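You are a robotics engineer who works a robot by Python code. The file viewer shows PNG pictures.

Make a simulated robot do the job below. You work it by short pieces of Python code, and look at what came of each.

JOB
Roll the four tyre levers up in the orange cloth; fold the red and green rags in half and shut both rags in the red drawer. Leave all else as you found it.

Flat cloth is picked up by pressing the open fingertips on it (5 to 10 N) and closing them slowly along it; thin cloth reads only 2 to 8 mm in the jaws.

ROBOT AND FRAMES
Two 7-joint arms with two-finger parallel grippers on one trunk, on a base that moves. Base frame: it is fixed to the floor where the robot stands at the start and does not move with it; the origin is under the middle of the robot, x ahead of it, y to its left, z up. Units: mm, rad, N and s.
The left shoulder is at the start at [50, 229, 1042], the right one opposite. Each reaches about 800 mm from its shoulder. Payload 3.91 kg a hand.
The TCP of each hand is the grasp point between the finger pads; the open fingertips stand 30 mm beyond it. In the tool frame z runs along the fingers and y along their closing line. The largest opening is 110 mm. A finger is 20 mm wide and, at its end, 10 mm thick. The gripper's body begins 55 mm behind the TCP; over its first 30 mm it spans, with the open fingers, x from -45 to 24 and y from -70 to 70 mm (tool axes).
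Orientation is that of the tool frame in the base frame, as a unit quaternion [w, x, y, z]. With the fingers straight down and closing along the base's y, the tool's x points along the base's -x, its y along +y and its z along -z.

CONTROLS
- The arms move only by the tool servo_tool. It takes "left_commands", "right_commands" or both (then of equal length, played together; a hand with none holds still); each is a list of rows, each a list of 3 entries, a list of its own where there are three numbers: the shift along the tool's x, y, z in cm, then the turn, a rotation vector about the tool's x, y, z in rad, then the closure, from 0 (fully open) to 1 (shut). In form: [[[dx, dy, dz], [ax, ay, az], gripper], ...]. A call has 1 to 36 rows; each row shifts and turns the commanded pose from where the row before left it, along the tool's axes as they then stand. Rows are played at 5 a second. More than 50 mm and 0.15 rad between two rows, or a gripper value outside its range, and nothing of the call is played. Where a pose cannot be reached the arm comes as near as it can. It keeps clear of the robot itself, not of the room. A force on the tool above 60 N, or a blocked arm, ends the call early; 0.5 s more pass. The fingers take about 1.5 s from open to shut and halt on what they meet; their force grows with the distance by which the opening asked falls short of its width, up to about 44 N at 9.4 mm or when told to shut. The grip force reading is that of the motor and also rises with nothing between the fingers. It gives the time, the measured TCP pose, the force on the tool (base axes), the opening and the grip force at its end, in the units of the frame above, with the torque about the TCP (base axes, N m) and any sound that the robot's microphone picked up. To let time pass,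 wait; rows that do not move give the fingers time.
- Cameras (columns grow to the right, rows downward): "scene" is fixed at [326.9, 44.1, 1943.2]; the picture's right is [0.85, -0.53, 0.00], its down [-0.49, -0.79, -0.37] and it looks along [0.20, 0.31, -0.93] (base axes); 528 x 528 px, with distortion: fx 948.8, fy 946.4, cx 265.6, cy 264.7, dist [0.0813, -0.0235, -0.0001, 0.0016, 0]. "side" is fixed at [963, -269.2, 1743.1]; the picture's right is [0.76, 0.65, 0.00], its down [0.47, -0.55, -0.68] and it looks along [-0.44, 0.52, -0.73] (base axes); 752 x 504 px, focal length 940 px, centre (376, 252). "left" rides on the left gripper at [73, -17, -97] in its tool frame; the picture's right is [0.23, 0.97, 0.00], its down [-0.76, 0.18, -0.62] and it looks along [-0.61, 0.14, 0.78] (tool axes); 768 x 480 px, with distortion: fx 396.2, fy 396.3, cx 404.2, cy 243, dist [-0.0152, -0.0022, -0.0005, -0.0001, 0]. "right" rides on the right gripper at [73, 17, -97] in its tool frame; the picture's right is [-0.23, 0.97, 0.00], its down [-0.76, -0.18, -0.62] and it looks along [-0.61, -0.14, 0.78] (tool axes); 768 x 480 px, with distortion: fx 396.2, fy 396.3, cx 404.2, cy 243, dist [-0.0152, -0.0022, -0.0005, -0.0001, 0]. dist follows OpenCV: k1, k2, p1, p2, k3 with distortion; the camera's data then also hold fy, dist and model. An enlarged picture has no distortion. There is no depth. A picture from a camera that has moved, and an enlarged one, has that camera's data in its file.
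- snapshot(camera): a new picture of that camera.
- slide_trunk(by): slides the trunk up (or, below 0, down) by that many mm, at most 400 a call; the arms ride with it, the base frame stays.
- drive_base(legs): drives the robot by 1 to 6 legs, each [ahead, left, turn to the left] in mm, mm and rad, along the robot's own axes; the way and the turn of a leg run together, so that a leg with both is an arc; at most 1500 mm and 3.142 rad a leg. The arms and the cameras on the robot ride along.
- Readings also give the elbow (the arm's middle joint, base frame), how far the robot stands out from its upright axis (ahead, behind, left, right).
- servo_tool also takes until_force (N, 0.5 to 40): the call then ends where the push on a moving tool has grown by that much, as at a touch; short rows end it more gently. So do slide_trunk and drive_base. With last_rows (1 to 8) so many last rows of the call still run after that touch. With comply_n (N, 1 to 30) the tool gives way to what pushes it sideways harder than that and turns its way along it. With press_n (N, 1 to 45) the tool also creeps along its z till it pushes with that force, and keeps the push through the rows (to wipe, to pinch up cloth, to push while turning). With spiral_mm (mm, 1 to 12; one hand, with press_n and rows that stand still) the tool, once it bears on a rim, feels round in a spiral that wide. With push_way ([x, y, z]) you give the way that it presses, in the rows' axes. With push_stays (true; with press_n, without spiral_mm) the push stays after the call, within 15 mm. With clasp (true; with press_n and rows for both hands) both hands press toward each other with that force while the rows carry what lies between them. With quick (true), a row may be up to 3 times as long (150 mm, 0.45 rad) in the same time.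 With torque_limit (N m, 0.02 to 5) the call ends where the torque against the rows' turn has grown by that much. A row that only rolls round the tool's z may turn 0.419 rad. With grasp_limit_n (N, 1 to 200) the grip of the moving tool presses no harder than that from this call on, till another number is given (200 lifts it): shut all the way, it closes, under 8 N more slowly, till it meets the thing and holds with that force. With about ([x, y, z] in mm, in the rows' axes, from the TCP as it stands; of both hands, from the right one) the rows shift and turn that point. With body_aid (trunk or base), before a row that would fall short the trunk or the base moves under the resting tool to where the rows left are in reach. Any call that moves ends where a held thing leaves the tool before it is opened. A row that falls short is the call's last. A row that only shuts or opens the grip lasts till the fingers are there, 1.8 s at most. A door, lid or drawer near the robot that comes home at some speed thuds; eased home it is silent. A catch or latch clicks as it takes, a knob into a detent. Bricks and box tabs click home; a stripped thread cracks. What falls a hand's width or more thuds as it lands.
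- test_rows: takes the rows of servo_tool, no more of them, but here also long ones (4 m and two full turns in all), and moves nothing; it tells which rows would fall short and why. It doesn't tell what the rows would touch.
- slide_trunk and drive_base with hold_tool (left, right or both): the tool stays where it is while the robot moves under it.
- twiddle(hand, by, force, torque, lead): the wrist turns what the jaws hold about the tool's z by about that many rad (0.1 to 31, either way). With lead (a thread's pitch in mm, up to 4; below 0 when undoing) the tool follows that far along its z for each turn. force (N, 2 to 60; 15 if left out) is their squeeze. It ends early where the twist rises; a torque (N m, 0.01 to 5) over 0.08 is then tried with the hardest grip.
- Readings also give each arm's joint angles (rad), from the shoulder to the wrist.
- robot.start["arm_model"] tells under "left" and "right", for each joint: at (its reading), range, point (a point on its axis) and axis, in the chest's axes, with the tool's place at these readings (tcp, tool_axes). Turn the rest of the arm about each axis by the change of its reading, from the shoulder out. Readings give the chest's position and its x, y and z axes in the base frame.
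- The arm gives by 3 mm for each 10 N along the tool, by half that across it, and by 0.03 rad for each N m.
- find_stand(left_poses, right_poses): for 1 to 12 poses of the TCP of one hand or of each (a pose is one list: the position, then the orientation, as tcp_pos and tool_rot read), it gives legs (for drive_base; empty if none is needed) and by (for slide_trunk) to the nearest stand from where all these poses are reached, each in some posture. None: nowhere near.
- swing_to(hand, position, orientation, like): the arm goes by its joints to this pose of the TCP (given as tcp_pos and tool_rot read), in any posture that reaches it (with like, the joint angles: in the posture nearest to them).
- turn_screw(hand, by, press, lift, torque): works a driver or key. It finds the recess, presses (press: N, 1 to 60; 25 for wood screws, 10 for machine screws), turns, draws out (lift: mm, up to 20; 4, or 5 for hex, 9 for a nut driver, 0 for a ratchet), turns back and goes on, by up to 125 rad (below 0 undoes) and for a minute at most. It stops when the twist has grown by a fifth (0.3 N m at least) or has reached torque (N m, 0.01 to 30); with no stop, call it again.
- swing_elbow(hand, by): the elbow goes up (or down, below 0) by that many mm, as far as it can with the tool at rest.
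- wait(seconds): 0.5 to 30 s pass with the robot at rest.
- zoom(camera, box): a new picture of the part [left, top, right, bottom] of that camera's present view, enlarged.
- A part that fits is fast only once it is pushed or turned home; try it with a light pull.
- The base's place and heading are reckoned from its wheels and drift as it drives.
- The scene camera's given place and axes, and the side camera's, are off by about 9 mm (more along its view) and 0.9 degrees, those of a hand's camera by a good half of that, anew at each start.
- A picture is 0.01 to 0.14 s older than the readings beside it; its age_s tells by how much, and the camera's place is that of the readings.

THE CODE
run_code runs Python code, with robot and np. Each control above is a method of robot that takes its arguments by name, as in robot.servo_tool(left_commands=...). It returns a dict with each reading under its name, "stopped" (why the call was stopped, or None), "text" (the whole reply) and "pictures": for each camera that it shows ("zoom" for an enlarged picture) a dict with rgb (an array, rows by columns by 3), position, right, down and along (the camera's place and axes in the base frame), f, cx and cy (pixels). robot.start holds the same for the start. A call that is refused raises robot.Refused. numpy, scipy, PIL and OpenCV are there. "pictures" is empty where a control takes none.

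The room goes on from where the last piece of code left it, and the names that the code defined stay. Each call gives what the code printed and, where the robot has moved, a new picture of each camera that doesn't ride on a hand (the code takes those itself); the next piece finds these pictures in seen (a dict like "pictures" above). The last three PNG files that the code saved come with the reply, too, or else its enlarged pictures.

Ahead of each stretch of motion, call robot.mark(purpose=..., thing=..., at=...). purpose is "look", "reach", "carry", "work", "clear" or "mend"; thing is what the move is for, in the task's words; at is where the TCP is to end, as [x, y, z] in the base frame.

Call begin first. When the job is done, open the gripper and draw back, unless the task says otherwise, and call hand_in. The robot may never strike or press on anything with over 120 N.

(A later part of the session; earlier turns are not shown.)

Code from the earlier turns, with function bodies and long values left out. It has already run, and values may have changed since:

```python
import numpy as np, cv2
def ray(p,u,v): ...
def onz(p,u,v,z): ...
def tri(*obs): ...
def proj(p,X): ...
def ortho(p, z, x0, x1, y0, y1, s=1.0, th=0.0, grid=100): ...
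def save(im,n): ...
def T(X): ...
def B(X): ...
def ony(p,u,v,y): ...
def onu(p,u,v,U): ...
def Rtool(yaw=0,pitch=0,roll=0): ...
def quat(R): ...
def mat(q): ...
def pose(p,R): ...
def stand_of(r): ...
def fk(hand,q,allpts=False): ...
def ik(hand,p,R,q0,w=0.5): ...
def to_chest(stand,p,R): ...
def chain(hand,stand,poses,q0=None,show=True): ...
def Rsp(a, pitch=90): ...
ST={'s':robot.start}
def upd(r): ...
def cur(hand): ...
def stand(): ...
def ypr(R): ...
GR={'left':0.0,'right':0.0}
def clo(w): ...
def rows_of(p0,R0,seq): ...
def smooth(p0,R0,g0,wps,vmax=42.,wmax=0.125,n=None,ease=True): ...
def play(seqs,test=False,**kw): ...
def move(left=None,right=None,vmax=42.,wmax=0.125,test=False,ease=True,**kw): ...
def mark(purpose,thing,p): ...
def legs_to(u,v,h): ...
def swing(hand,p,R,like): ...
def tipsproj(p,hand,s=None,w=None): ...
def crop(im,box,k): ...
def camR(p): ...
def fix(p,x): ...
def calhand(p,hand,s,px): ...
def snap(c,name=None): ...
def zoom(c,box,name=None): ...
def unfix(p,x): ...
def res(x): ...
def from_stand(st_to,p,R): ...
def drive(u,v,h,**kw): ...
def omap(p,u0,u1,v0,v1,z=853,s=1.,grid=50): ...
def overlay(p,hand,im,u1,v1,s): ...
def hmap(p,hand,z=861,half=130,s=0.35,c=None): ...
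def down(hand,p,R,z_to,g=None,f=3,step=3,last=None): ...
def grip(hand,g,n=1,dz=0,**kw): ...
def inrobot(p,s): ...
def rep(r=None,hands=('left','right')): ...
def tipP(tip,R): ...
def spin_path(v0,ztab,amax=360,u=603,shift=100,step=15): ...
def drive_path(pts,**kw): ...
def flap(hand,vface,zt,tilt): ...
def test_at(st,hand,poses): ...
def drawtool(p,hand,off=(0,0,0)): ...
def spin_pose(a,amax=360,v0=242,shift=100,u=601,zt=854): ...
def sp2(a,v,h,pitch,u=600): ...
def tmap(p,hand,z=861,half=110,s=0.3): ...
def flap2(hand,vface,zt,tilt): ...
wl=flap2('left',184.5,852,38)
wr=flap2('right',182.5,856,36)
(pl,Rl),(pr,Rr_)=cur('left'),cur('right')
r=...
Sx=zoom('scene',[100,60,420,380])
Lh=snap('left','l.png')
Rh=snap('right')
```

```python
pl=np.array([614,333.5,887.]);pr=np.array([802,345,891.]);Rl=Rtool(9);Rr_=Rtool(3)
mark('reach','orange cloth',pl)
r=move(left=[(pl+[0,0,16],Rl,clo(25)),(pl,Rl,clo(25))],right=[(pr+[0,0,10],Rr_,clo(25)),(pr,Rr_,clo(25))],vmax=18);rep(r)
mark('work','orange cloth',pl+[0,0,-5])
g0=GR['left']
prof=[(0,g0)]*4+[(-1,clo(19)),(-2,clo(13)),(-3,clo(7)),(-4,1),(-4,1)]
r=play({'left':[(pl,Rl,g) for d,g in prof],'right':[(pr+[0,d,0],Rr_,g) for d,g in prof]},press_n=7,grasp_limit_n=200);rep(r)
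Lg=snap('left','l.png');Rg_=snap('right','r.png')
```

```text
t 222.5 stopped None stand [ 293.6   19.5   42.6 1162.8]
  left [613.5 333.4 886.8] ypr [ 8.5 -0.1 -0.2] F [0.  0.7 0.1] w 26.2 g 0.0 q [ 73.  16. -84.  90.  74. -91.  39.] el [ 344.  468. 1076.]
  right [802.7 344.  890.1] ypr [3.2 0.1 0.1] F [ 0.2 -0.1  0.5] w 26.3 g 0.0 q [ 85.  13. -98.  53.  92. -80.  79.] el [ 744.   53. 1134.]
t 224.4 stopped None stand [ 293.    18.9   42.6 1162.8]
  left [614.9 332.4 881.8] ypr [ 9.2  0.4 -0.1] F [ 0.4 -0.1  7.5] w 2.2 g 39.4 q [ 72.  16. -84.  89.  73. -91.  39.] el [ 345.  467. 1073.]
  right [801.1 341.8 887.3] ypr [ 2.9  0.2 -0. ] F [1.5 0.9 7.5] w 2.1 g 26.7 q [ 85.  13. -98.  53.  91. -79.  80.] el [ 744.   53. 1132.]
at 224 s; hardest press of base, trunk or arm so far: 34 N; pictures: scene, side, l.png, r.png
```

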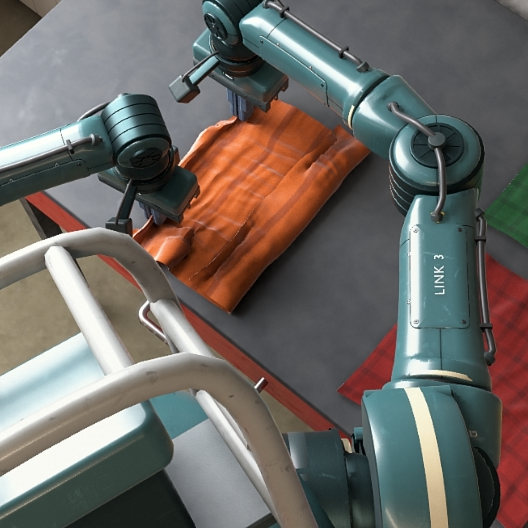

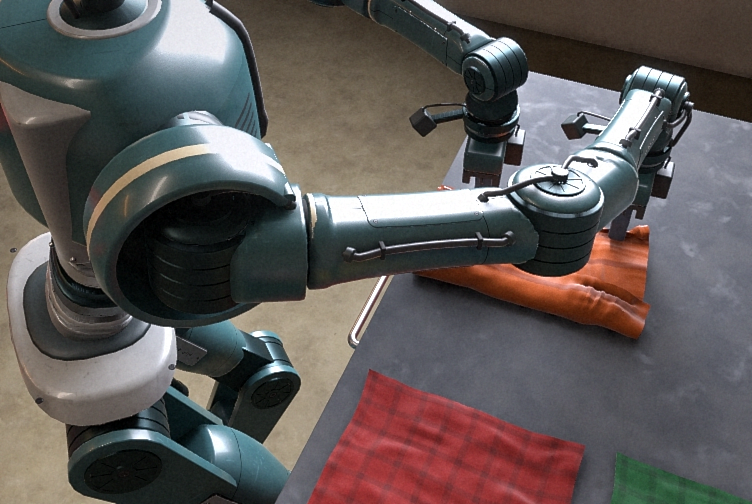

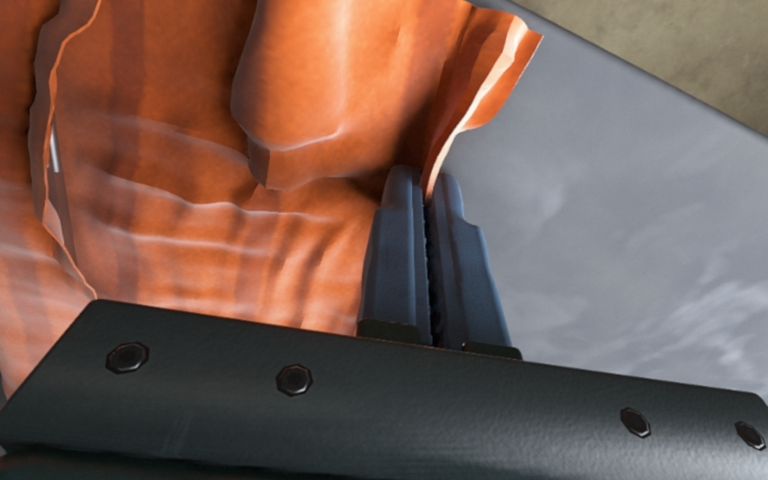

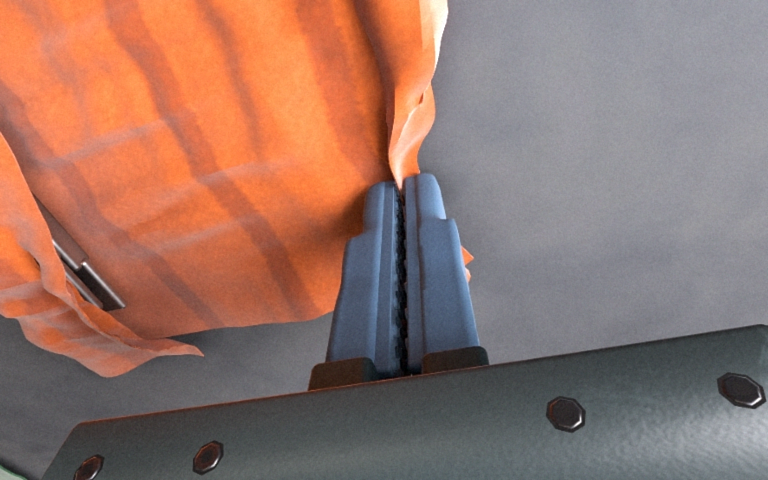

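```python
def arc(u0,u1,vc,zt,r,angs,y0,y1):
    out=[]
    for i,a in enumerate(angs):
        s=min(1,(i+1)/2.);a_=np.radians(a)
        out.append(([u0+(u1-u0)*s,vc+r*np.cos(a_),zt+30+r*np.sin(a_)],Rtool(y0+(y1-y0)*s),1))
    return out
wl=arc(615,626,213,852,136,[8,25,45,65,85],9,-2);wr=arc(801,815,211,856,133,[8,25,45,65,85],3,0)
r=move(left=wl,right=wr,vmax=22,test=True)
assert 'every row' in r['text']
mark('work','orange cloth',[626,113,890])
r=move(left=wl,right=wr,vmax=22);rep(r)
Lg=snap('left','l.png');Rg_=snap('right','r.png')
Dx=zoom('side',[400,150,670,370],'b.png')
```

```text
every row is in reach
t 227.3 stopped None stand [ 293.8   19.7   42.6 1168. ]
  left [ 627.1  225.3 1013.3] ypr [-1.8 -0.8  0.1] F [ 0.6  0.6 -0.8] w 2.1 g 39.9 q [  86.    2.  -80.   91.   87. -101.   45.] el [ 411.  425. 1152.]
  right [ 816.6  222.9 1015.4] ypr [ 0.1 -0.3 -0.4] F [-0.3  0.3  0.2] w 2.1 g 27.7 q [ 97.  39. -93.  85.  95. -92.  89.] el [ 792.  -76. 1197.]
at 227 s; hardest press of base, trunk or arm so far: 34 N; pictures: scene, side, l.png, r.png, b.png
```

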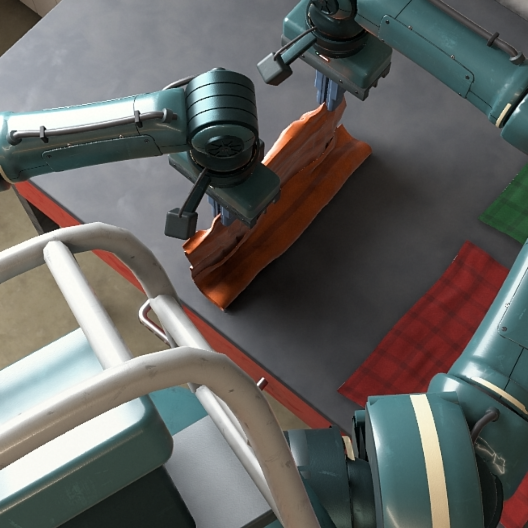

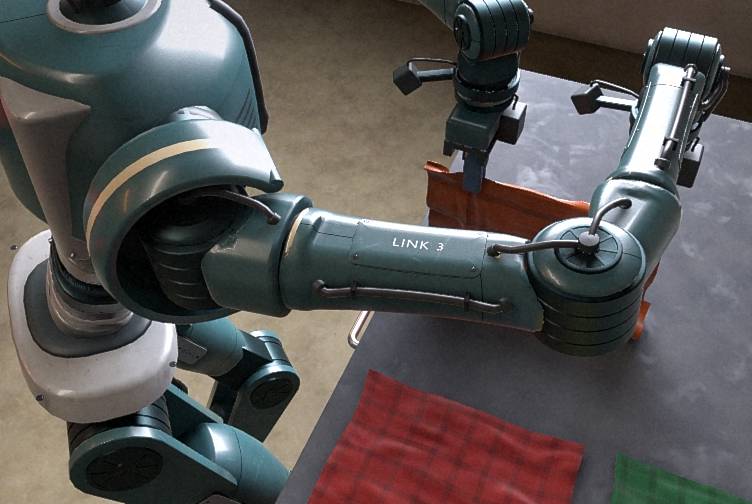

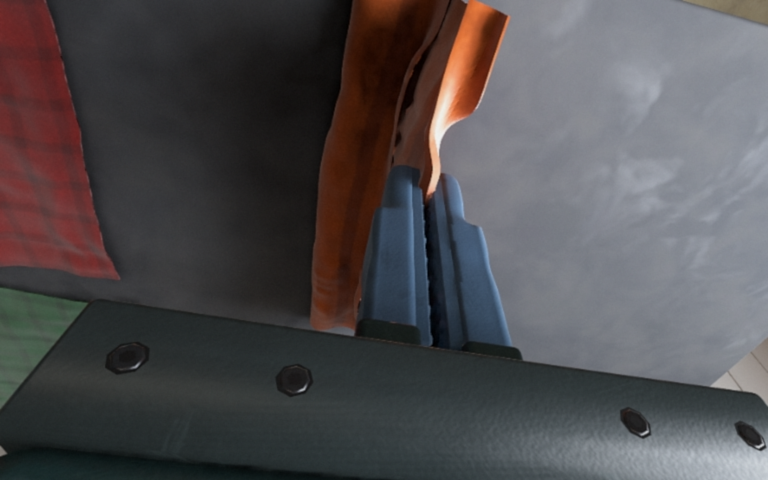

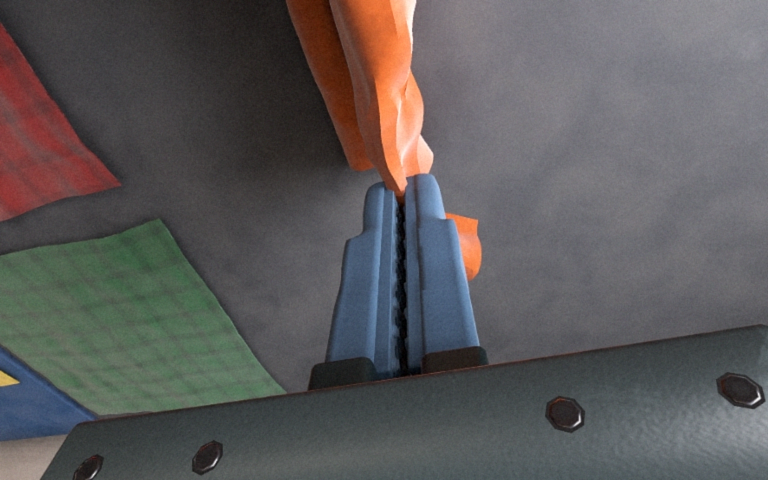

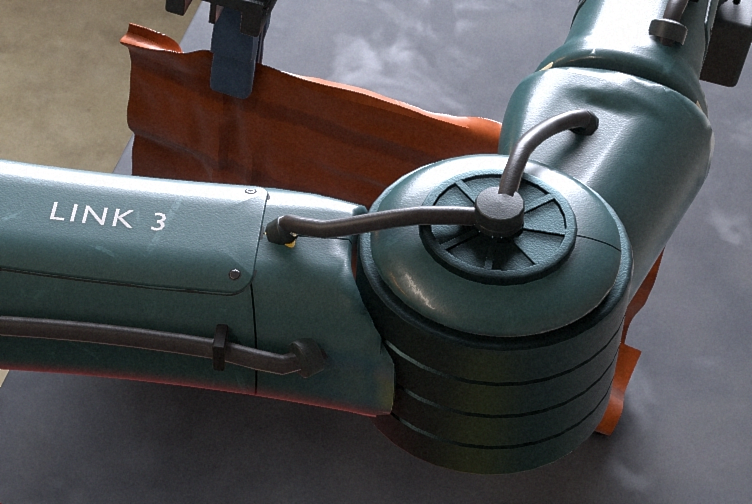

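```python
def arc2(u,vc,zc,r,end,yaw,tilt):
    out=[];angs=[103,125,147,166]
    for i,a in enumerate(angs):
        a_=np.radians(a);Ri=Rtool(yaw,0,tilt*(i+1)/5);out.append((tipP([u,vc+r*np.cos(a_),zc+r*np.sin(a_)],Ri),Ri,1))
    Ri=Rtool(yaw,0,tilt);out.append((tipP([u,end[0],end[1]],Ri),Ri,1));return out
for tl in (14,8,0):
    wl=arc2(626,213,873,111,(106,861),-2,tl);wr=arc2(815,211,877,108,(106,866),0,22)
    r=move(left=wl,right=wr,vmax=20,test=True)
    if 'every row' in r['text']: break
assert 'every row' in r['text']
r=move(left=wl,right=wr,vmax=20);rep(r)
Lg=snap('left','l.png');Rg_=snap('right','r.png')
Sx=zoom('scene',[130,90,450,410]);save(omap(Sx,520,900,20,340,862,0.45),'b.png')
```

```text
every row is in reach
t 230.2 stopped None stand [ 293.7   19.7   42.6 1167.1]
  left [625.9  98.6 889.6] ypr [-1.8  0.4 14.1] F [0.1 0.9 0. ] w 2.1 g 39.8 q [  81.  -22. -101.   82.   76.  -94.   61.] el [ 471.  308. 1120.]
  right [813.7  94.6 892.7] ypr [-0.2  0.1 22.2] F [-0.1  0.   0.3] w 2.1 g 27.2 q [ 78.  74. -95. 113.  83. -54.  82.] el [ 758. -263. 1144.]
at 230 s; hardest press of base, trunk or arm so far: 34 N; pictures: scene, side, l.png, r.png, b.png
```

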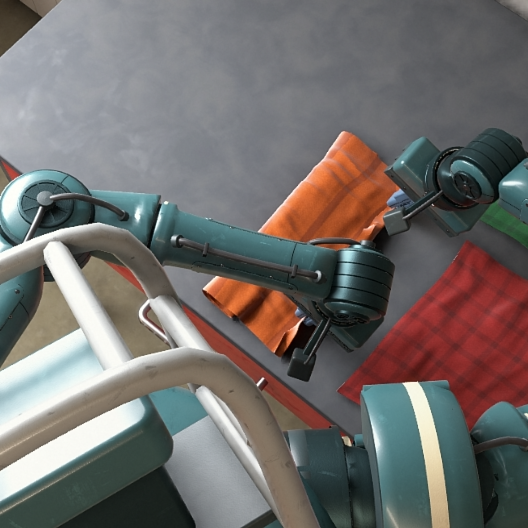

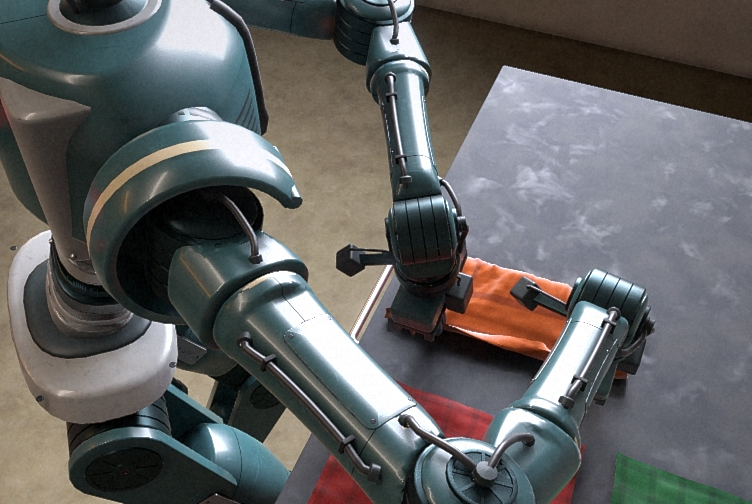

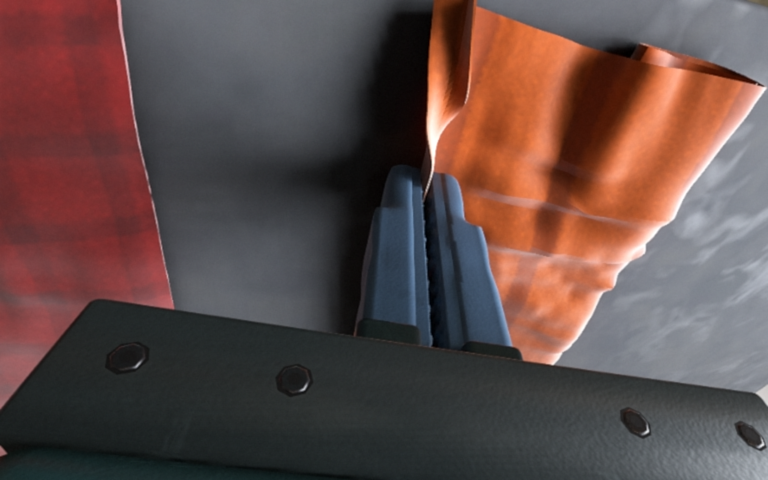

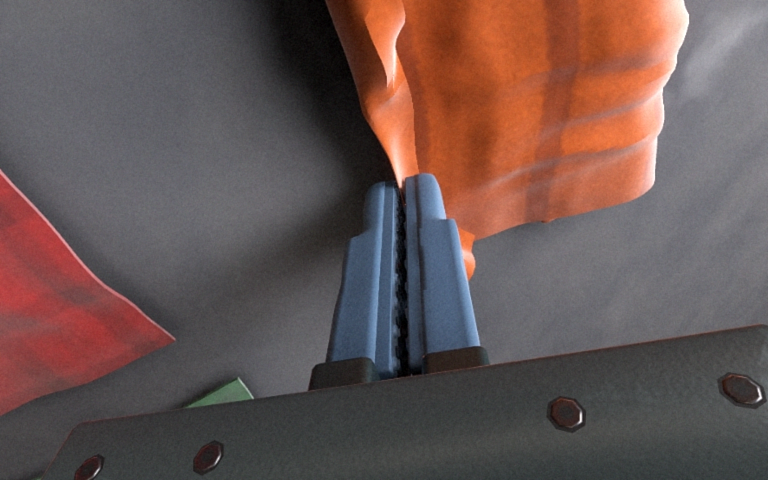

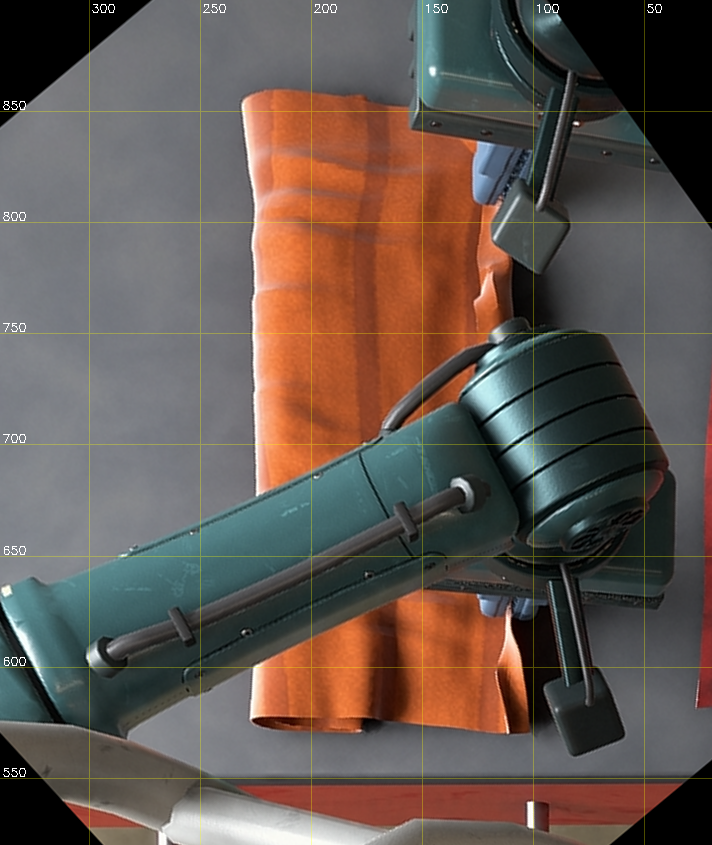

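```python
(pl,Rl),(pr,Rr_)=cur('left'),cur('right')
mark('clear','orange cloth',[637,199,915])
r=play({'left':[(pl,Rl,clo(12))],'right':[(pr,Rr_,clo(12))]})
Rv=Rtool(-0.8)
mark('reach','orange cloth with the tyre levers',[637,199,885])
r=move(left=[(pl+[0,-2,22],Rtool(-2,0,11),clo(14)),([632,135,935],Rtool(-1,0,5),clo(40)),([637,198,922],Rv,clo(58))],
       right=[(pr+[0,-8,22],Rr_,clo(14)),([808,130,938],Rtool(-1,0,8),clo(40)),([804,196,926],Rv,clo(58))],vmax=25);rep(r)
Lg=snap('left','l.png');Rg_=snap('right','r.png')
save(np.hstack([hmap(Lg,'left',870,110,0.38),hmap(Rg_,'right',874,110,0.38)]),'a.png')
```

```text
t 232.9 stopped None stand [ 293.6   19.5   42.6 1168.1]
  left [637.3 198.  922.7] ypr [-1.2 -0.2 -0.1] F [ 0.4  0.7 -0.5] w 56.4 g 0.1 q [ 81.  -2. -90.  88.  81. -90.  46.] el [ 421.  407. 1117.]
  right [804.  196.5 926.2] ypr [-1.  -0.1  0. ] F [-0.2 -0.   1.1] w 56.4 g 0.0 q [ 88.  43. -96.  93.  88. -83.  93.] el [ 795. -101. 1156.]
at 233 s; hardest press of base, trunk or arm so far: 34 N; pictures: scene, side, l.png, r.png, a.png
```

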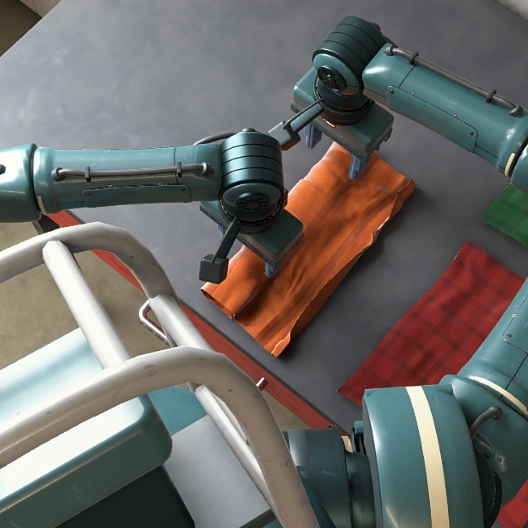

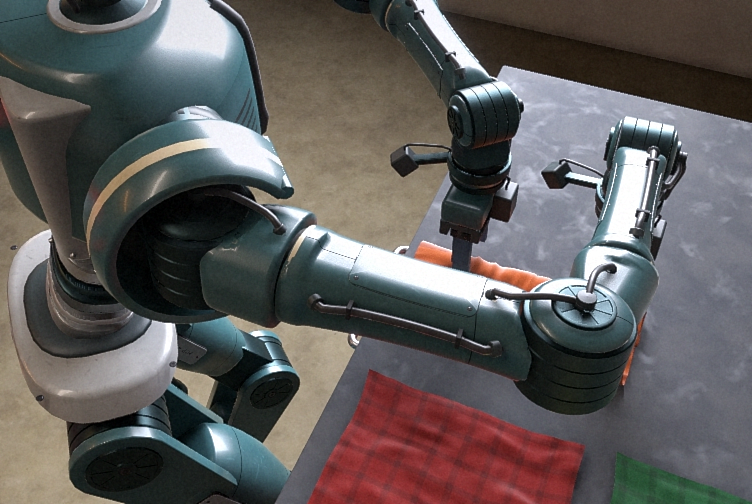

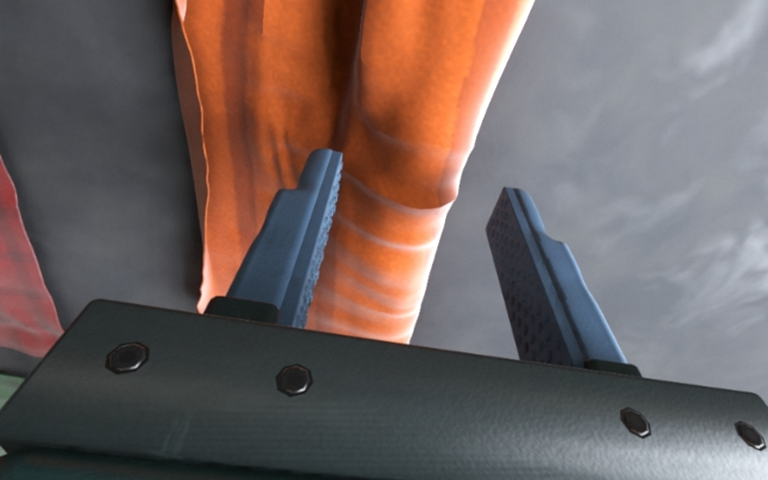

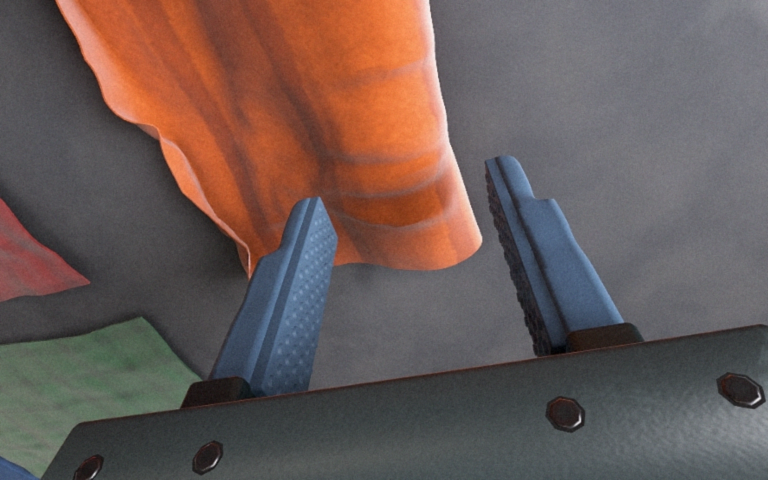

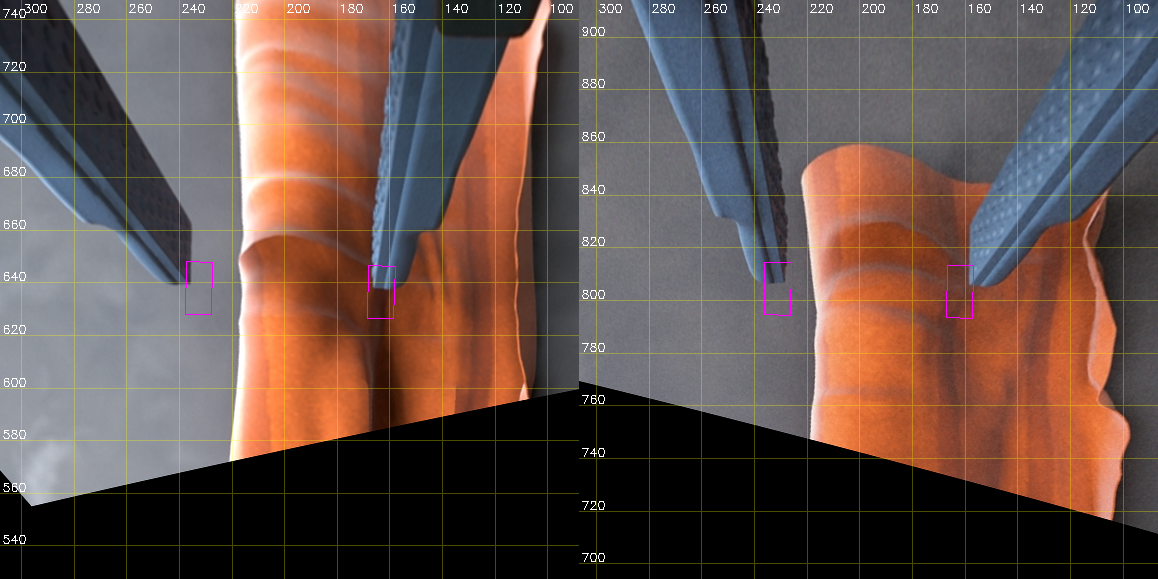

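```python
pl=np.array([637.,197,884.5]);pr=np.array([803.,195,888.5])
r=move(left=[(pl+[0,0,14],Rv,clo(58))],right=[(pr+[0,0,14],Rv,clo(58))],vmax=14)
r=play({'left':[(pl+[0,0,d],Rv,clo(58)) for d in (10.5,7,3.5,0)],'right':[(pr+[0,0,d],Rv,clo(58)) for d in (10.5,7,3.5,0)]},until_force=3);rep(r)
assert cur('left')[0][2]<888 and cur('right')[0][2]<892
pl[2]=cur('left')[0][2];pr[2]=cur('right')[0][2]
mark('work','orange cloth with the tyre levers',pl+[0,2,0])
prof=[(0.5,50),(1,43),(1.5,36),(2,29),(2,22),(2,15)]
r=play({'left':[(pl+[0,d,0],Rv,clo(w)) for d,w in prof],'right':[(pr+[0,d,0],Rv,clo(w)) for d,w in prof]});rep(r)
Lg=snap('left','l.png');Rg_=snap('right','r.png')
```

```text
t 235.4 stopped None stand [ 293.5   19.6   42.6 1167.8]
  left [636.6 196.8 884.4] ypr [-0.6  0.1  0.2] F [0.2 0.7 0.1] w 56.4 g 0.0 q [ 77.  -2. -93.  87.  77. -87.  47.] el [ 419.  402. 1097.]
  right [803.1 194.8 888.4] ypr [-0.9 -0.1  0. ] F [-0.3  0.   0.6] w 56.4 g 0.1 q [ 85.  43. -99.  92.  86. -78.  93.] el [ 795.  -99. 1142.]
t 241.9 stopped None stand [ 293.6   19.4   42.6 1167.8]
  left [637.6 199.3 884.6] ypr [-0.9 -0.2  0. ] F [ 0.1  2.  -0.1] w 32.3 g 41.8 q [ 77.  -2. -93.  86.  77. -87.  46.] el [ 419.  403. 1097.]
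  right [803.5 196.8 888.6] ypr [-0.6 -0.1 -0.2] F [-0.4 -2.5  0.8] w 32.3 g 42.6 q [ 85.  42. -98.  91.  86. -78.  93.] el [ 794.  -96. 1142.]
at 242 s; hardest press of base, trunk or arm so far: 34 N; pictures: scene, side, l.png, r.png
```

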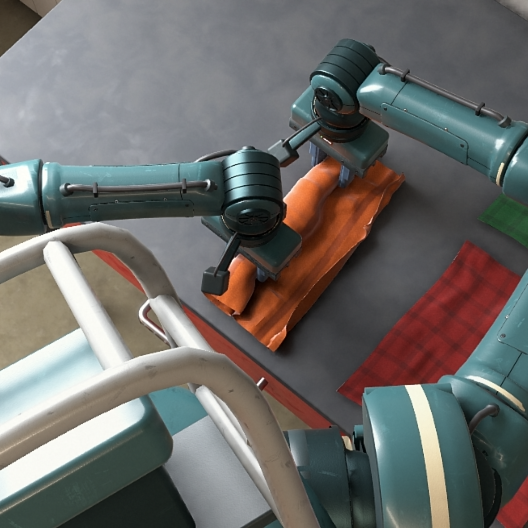

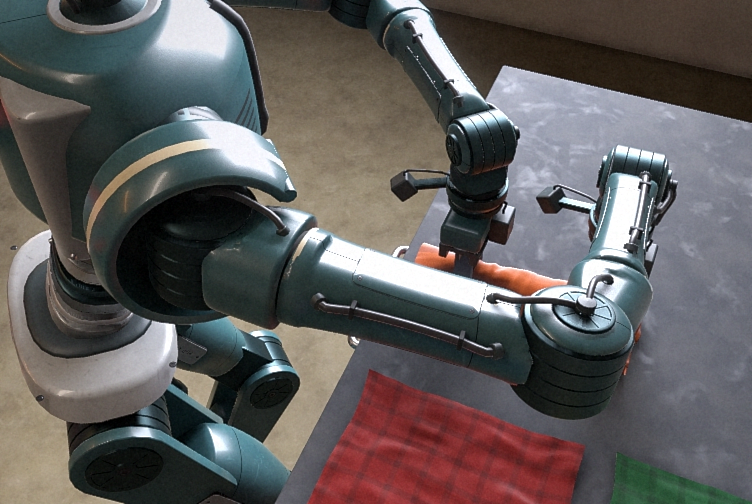

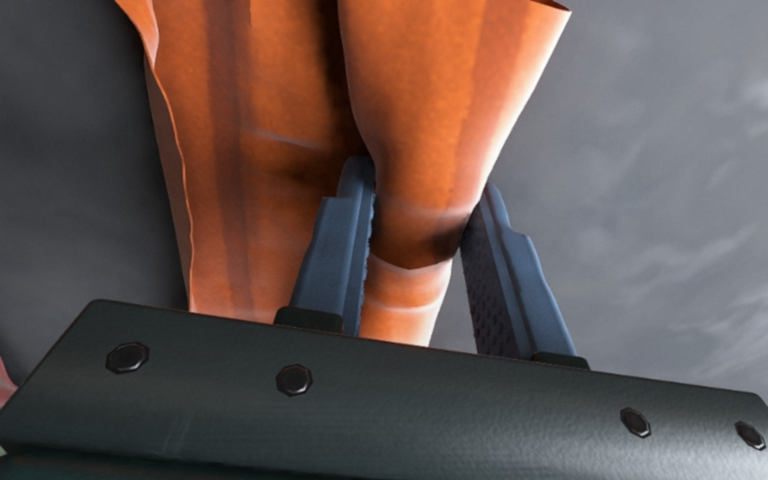

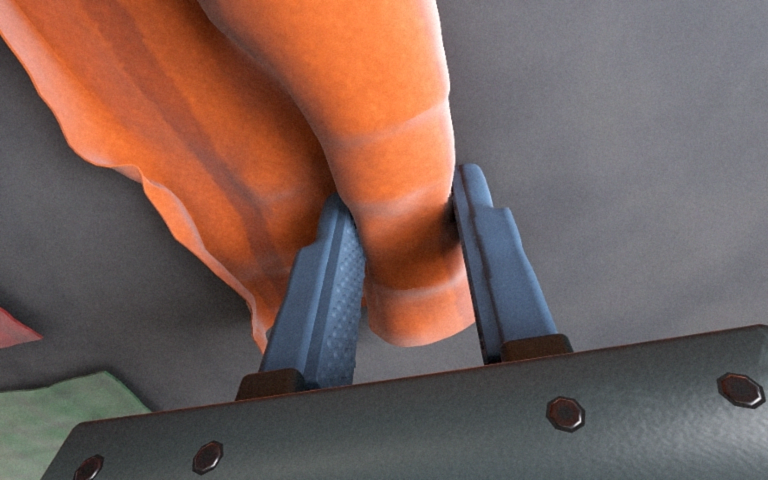

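```python
(pl,Rl),(pr,Rr_)=cur('left'),cur('right')
pl0,pr0=pl.copy(),pr.copy()
GR['left']=GR['right']=1
rel=[(6,20),(28,55),(55,80)]
mark('work','orange cloth with the tyre levers',pl+[0,55,80])
r=move(left=[(pl+[0,a,b],Rl,1) for a,b in rel],right=[(pr+[0,a,b],Rr_,1) for a,b in rel],vmax=16);rep(r)
Lg=snap('left','l.png')
Dx=zoom('side',[390,150,670,350],'b.png');Sx=zoom('scene',[150,80,430,360],'a.png')
```

```text
t 243.3 stopped stopped in row 5 (left hand): the held thing left the tool; the commanded pose is now the measured one stand [ 293.4   19.7   42.6 1168.4]
  left [637.  221.6 932.4] ypr [-1.1 -0.  -0.2] F [-0.1  0.7 -0.3] w 0.0 g 32.4 q [ 82.   1. -90.  89.  82. -90.  44.] el [ 411.  420. 1125.]
  right [803.4 219.2 936.6] ypr [-0.7  0.   0.1] F [-0.3 -0.1  0.5] w 0.0 g 33.9 q [ 89.  39. -96.  89.  89. -83.  93.] el [ 794.  -79. 1161.]
at 243 s; hardest press of base, trunk or arm so far: 34 N; pictures: scene, side, l.png, b.png, a.png
```

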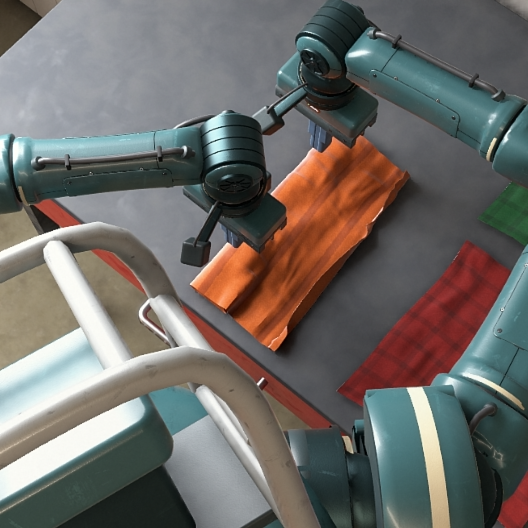

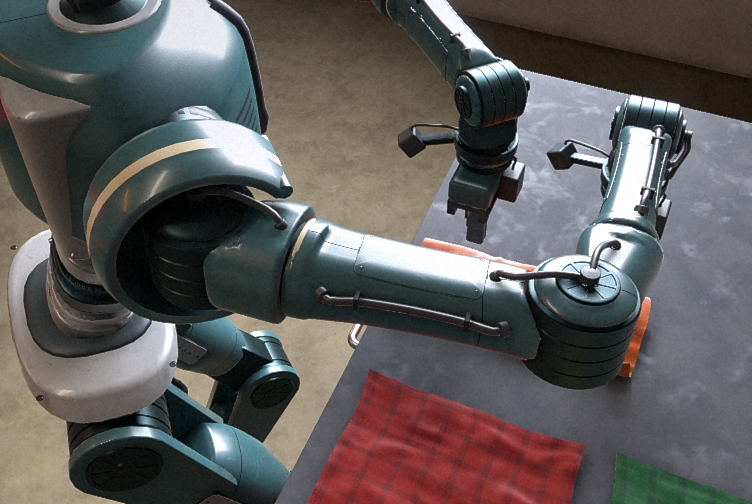

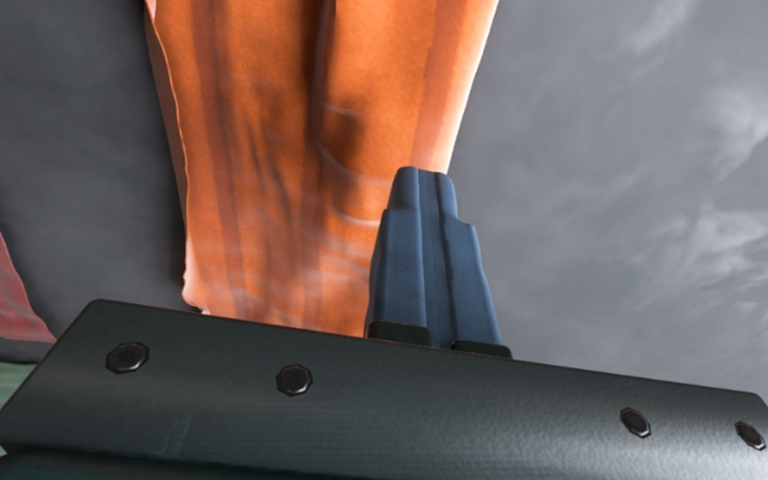

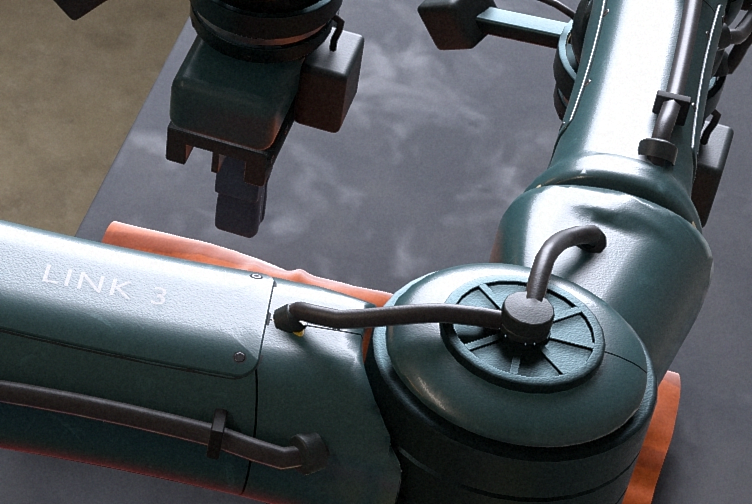

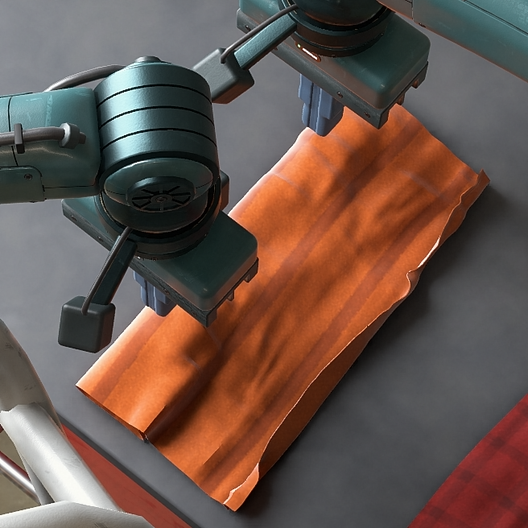

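```python
print(ST['s']['text'])
Sx=zoom('scene',[130,90,450,410]);save(omap(Sx,520,900,20,340,862,0.45),'a.png')
Sz=zoom('scene',[180,255,290,365],'b.png')
Rg_=snap('right','r.png')
```

```text
time_s: 243.3
left_tcp_pos: [534.1, 411.9, 932.4]
left_tool_rot: [0.0, -0.151, 0.989, -0.002]
left_contact_force: [-0.3, 0.6, -0.3]
left_torque: [-0.08, -0.04, -0.01]
left_width: 0.0
left_gripper_force: 32.4
left_joint angles: [1.431, 0.023, -1.566, 1.55, 1.433, -1.569, 0.766]
left_elbow: [256.9, 528.9, 1125.0]
right_tcp_pos: [692.7, 462.3, 936.6]
right_tool_rot: [0.0, -0.154, 0.988, 0.001]
right_contact_force: [-0.2, -0.2, 0.5]
right_torque: [0.03, -0.03, 0.01]
right_width: 0.0
right_gripper_force: 33.9
right_joint angles: [1.548, 0.689, -1.669, 1.552, 1.555, -1.457, 1.618]
right_elbow: [777.9, 176.0, 1161.0]
left joints allow a turn about the tool's z of: [3.665, -2.269]
right joints allow a turn about the tool's z of: [1.396, -4.538]
trunk travel left (down, up): [-388.0, 115.0]
robot x, y, heading: [272.9, 112.5, 1.065]
stands out: [570.0, 300.0, 300.0, 480.0]
chest position: [272.1, 111.6, 1168.4]
chest axes: [[0.4855, 0.8742, 0.0], [-0.8742, 0.4855, -0.0003], [-0.0002, 0.0002, 1.0]]
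hardest press of base, trunk or arm so far: 34 N
stops so far: 1
stopped in row 5 (left hand): the held thing left the tool; the commanded pose is now the measured one
at 243 s; hardest press of base, trunk or arm so far: 34 N; pictures: a.png, b.png, r.png
```

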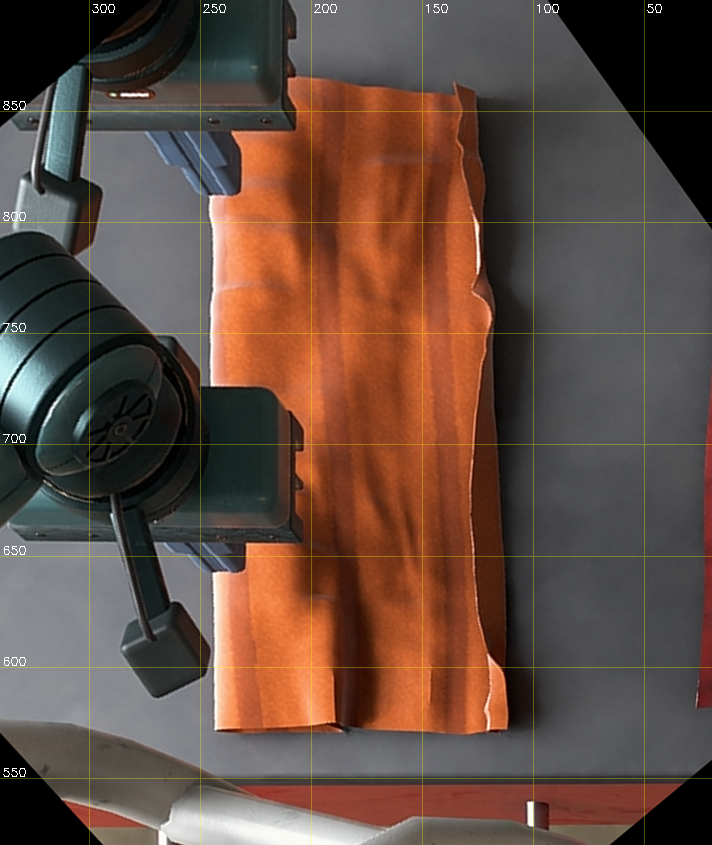

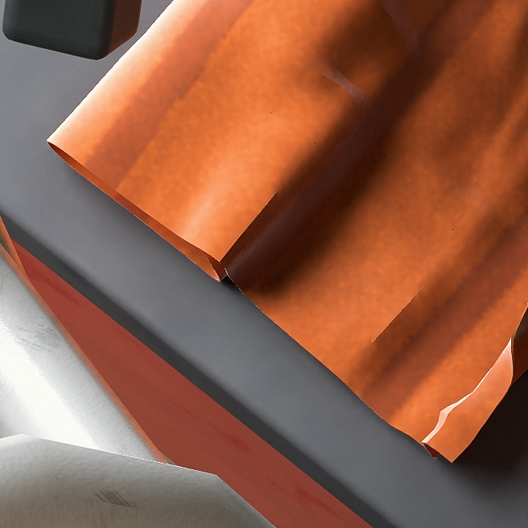

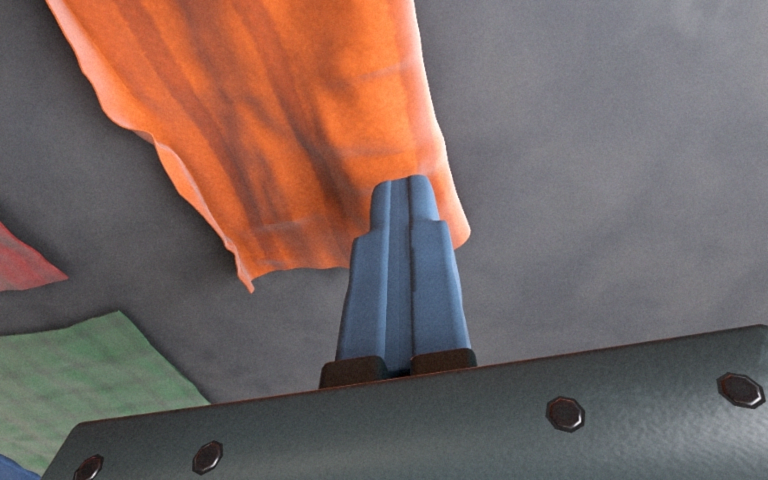

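```python
(pl,Rl),(pr,Rr_)=cur('left'),cur('right')
mark('mend','orange cloth with the tyre levers',[587,209,882])
r=move(left=[([600,211,925],Rv,clo(50)),([587,209,910],Rv,clo(70))],right=[([835,209,929],Rv,clo(50)),([846,207,914],Rv,clo(70))],vmax=14);rep(r)
Lg=snap('left','l.png');Rg_=snap('right','r.png')
save(np.hstack([hmap(Lg,'left',858,90,0.3),hmap(Rg_,'right',862,90,0.3)]),'a.png')
```

```text
t 245.2 stopped None stand [ 293.6   19.6   42.6 1168.4]
  left [587.4 209.4 910. ] ypr [-0.7  0.2 -0. ] F [0.2 0.6 0. ] w 70.1 g 0.1 q [ 79.   6. -92. 102.  79. -89.  52.] el [ 392.  437. 1109.]
  right [846.3 206.7 914. ] ypr [-0.6 -0.1  0.1] F [-0.2  0.3  0.9] w 69.6 g 0.0 q [ 86.  41. -96.  81.  88. -81.  84.] el [ 794.  -86. 1149.]
at 245 s; hardest press of base, trunk or arm so far: 34 N; pictures: scene, side, l.png, r.png, a.png
```

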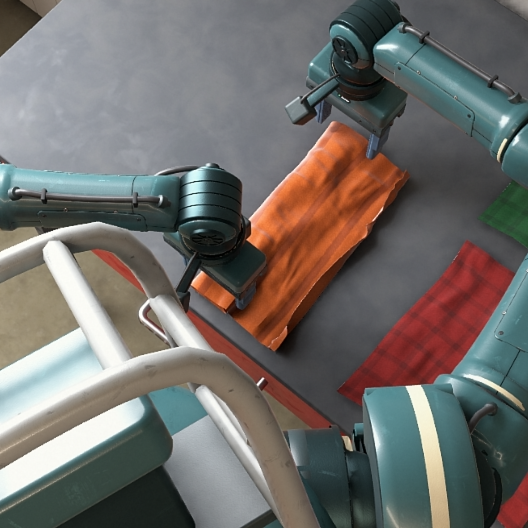

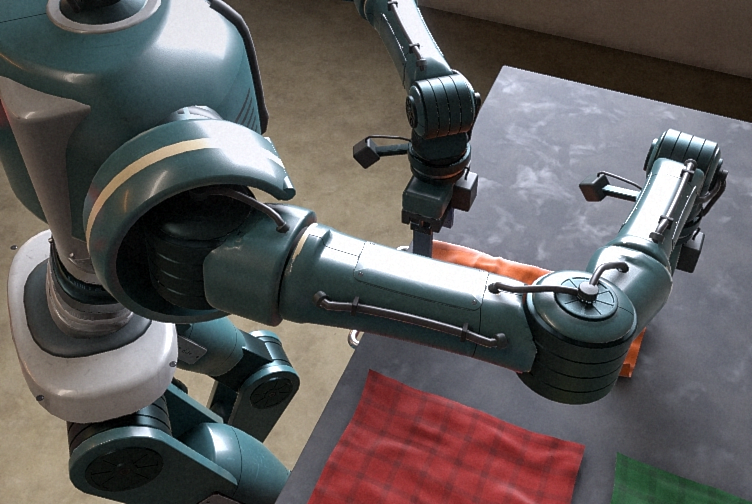

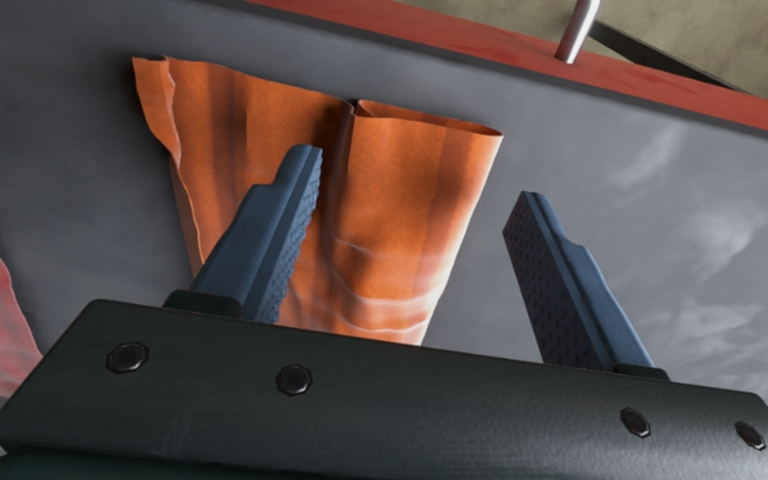

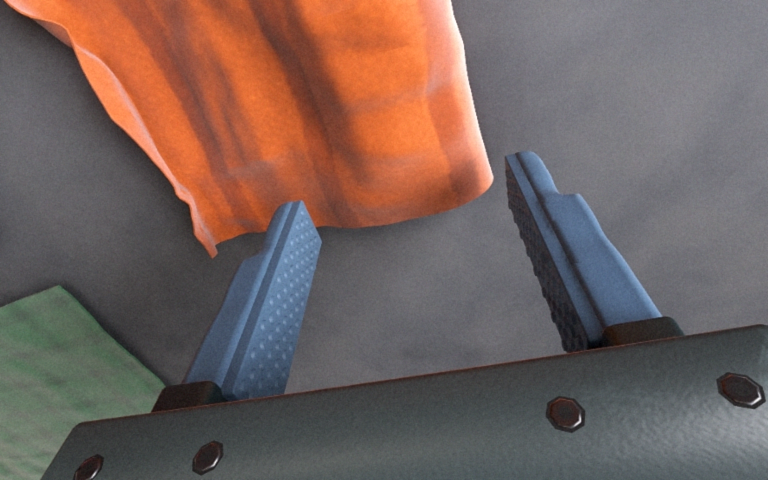

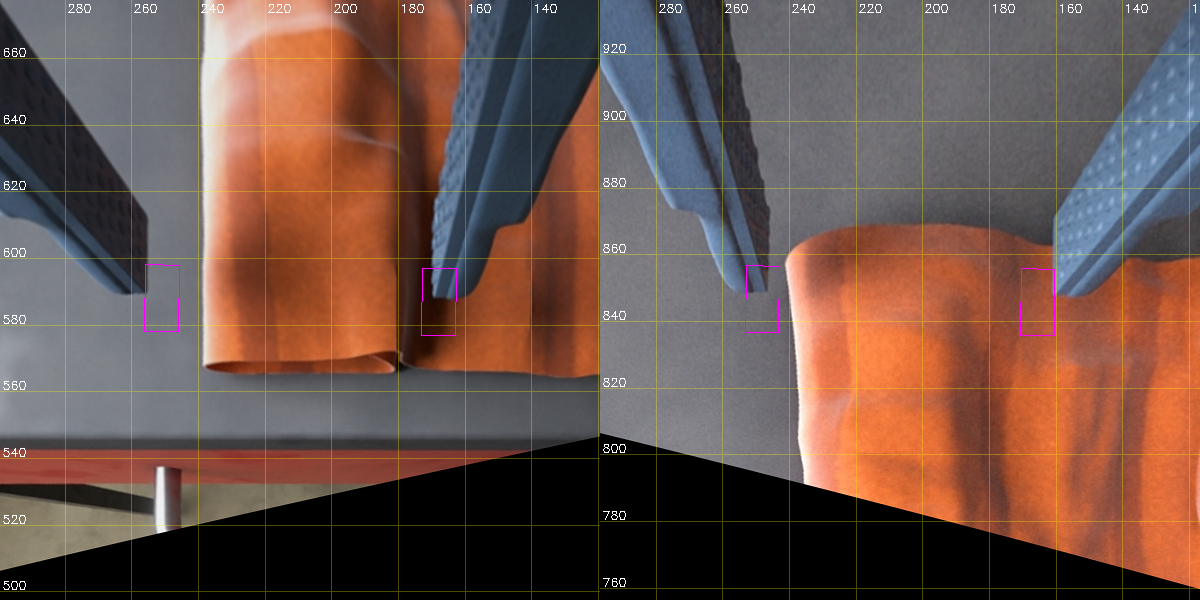

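```python
pl=np.array([587.,209.5,885.]);pr=np.array([846.,210,889.])
r=move(left=[(pl,Rv,clo(70))],right=[(pr,Rv,clo(70))],vmax=12)
mark('work','orange cloth with the tyre levers',pl+[2,0,-3])
ws=[70,70,70,63,56,49,42,35,28,21,14,7,0,0]
du=[0,0,0,0,0,0,.5,1,1.5,2,2.5,3,3,3]
r=play({'left':[(pl+[d,0,0],Rv,clo(w)) for w,d in zip(ws,du)],'right':[(pr+[-d,0,0],Rv,clo(w)) for w,d in zip(ws,du)]},press_n=5);rep(r)
Lg=snap('left','l.png');Rg_=snap('right','r.png')
Sx=zoom('scene',[150,90,450,390],'a.png')
```

```text
t 271.3 stopped None stand [ 292.9   19.3   42.6 1168.3]
  left [589.8 208.8 881.6] ypr [-0.9 -0.2 -0.1] F [1.4 0.6 5. ] w 4.2 g 15.3 q [ 76.   6. -94.  99.  76. -87.  51.] el [ 391.  432. 1092.]
  right [842.9 209.3 887. ] ypr [-0.4 -0.2 -0.3] F [-0.7 -1.2  4.8] w 4.1 g 15.0 q [ 83.  39. -95.  80.  86. -80.  84.] el [ 791.  -80. 1134.]
at 271 s; hardest press of base, trunk or arm so far: 34 N; pictures: scene, side, l.png, r.png, a.png
```

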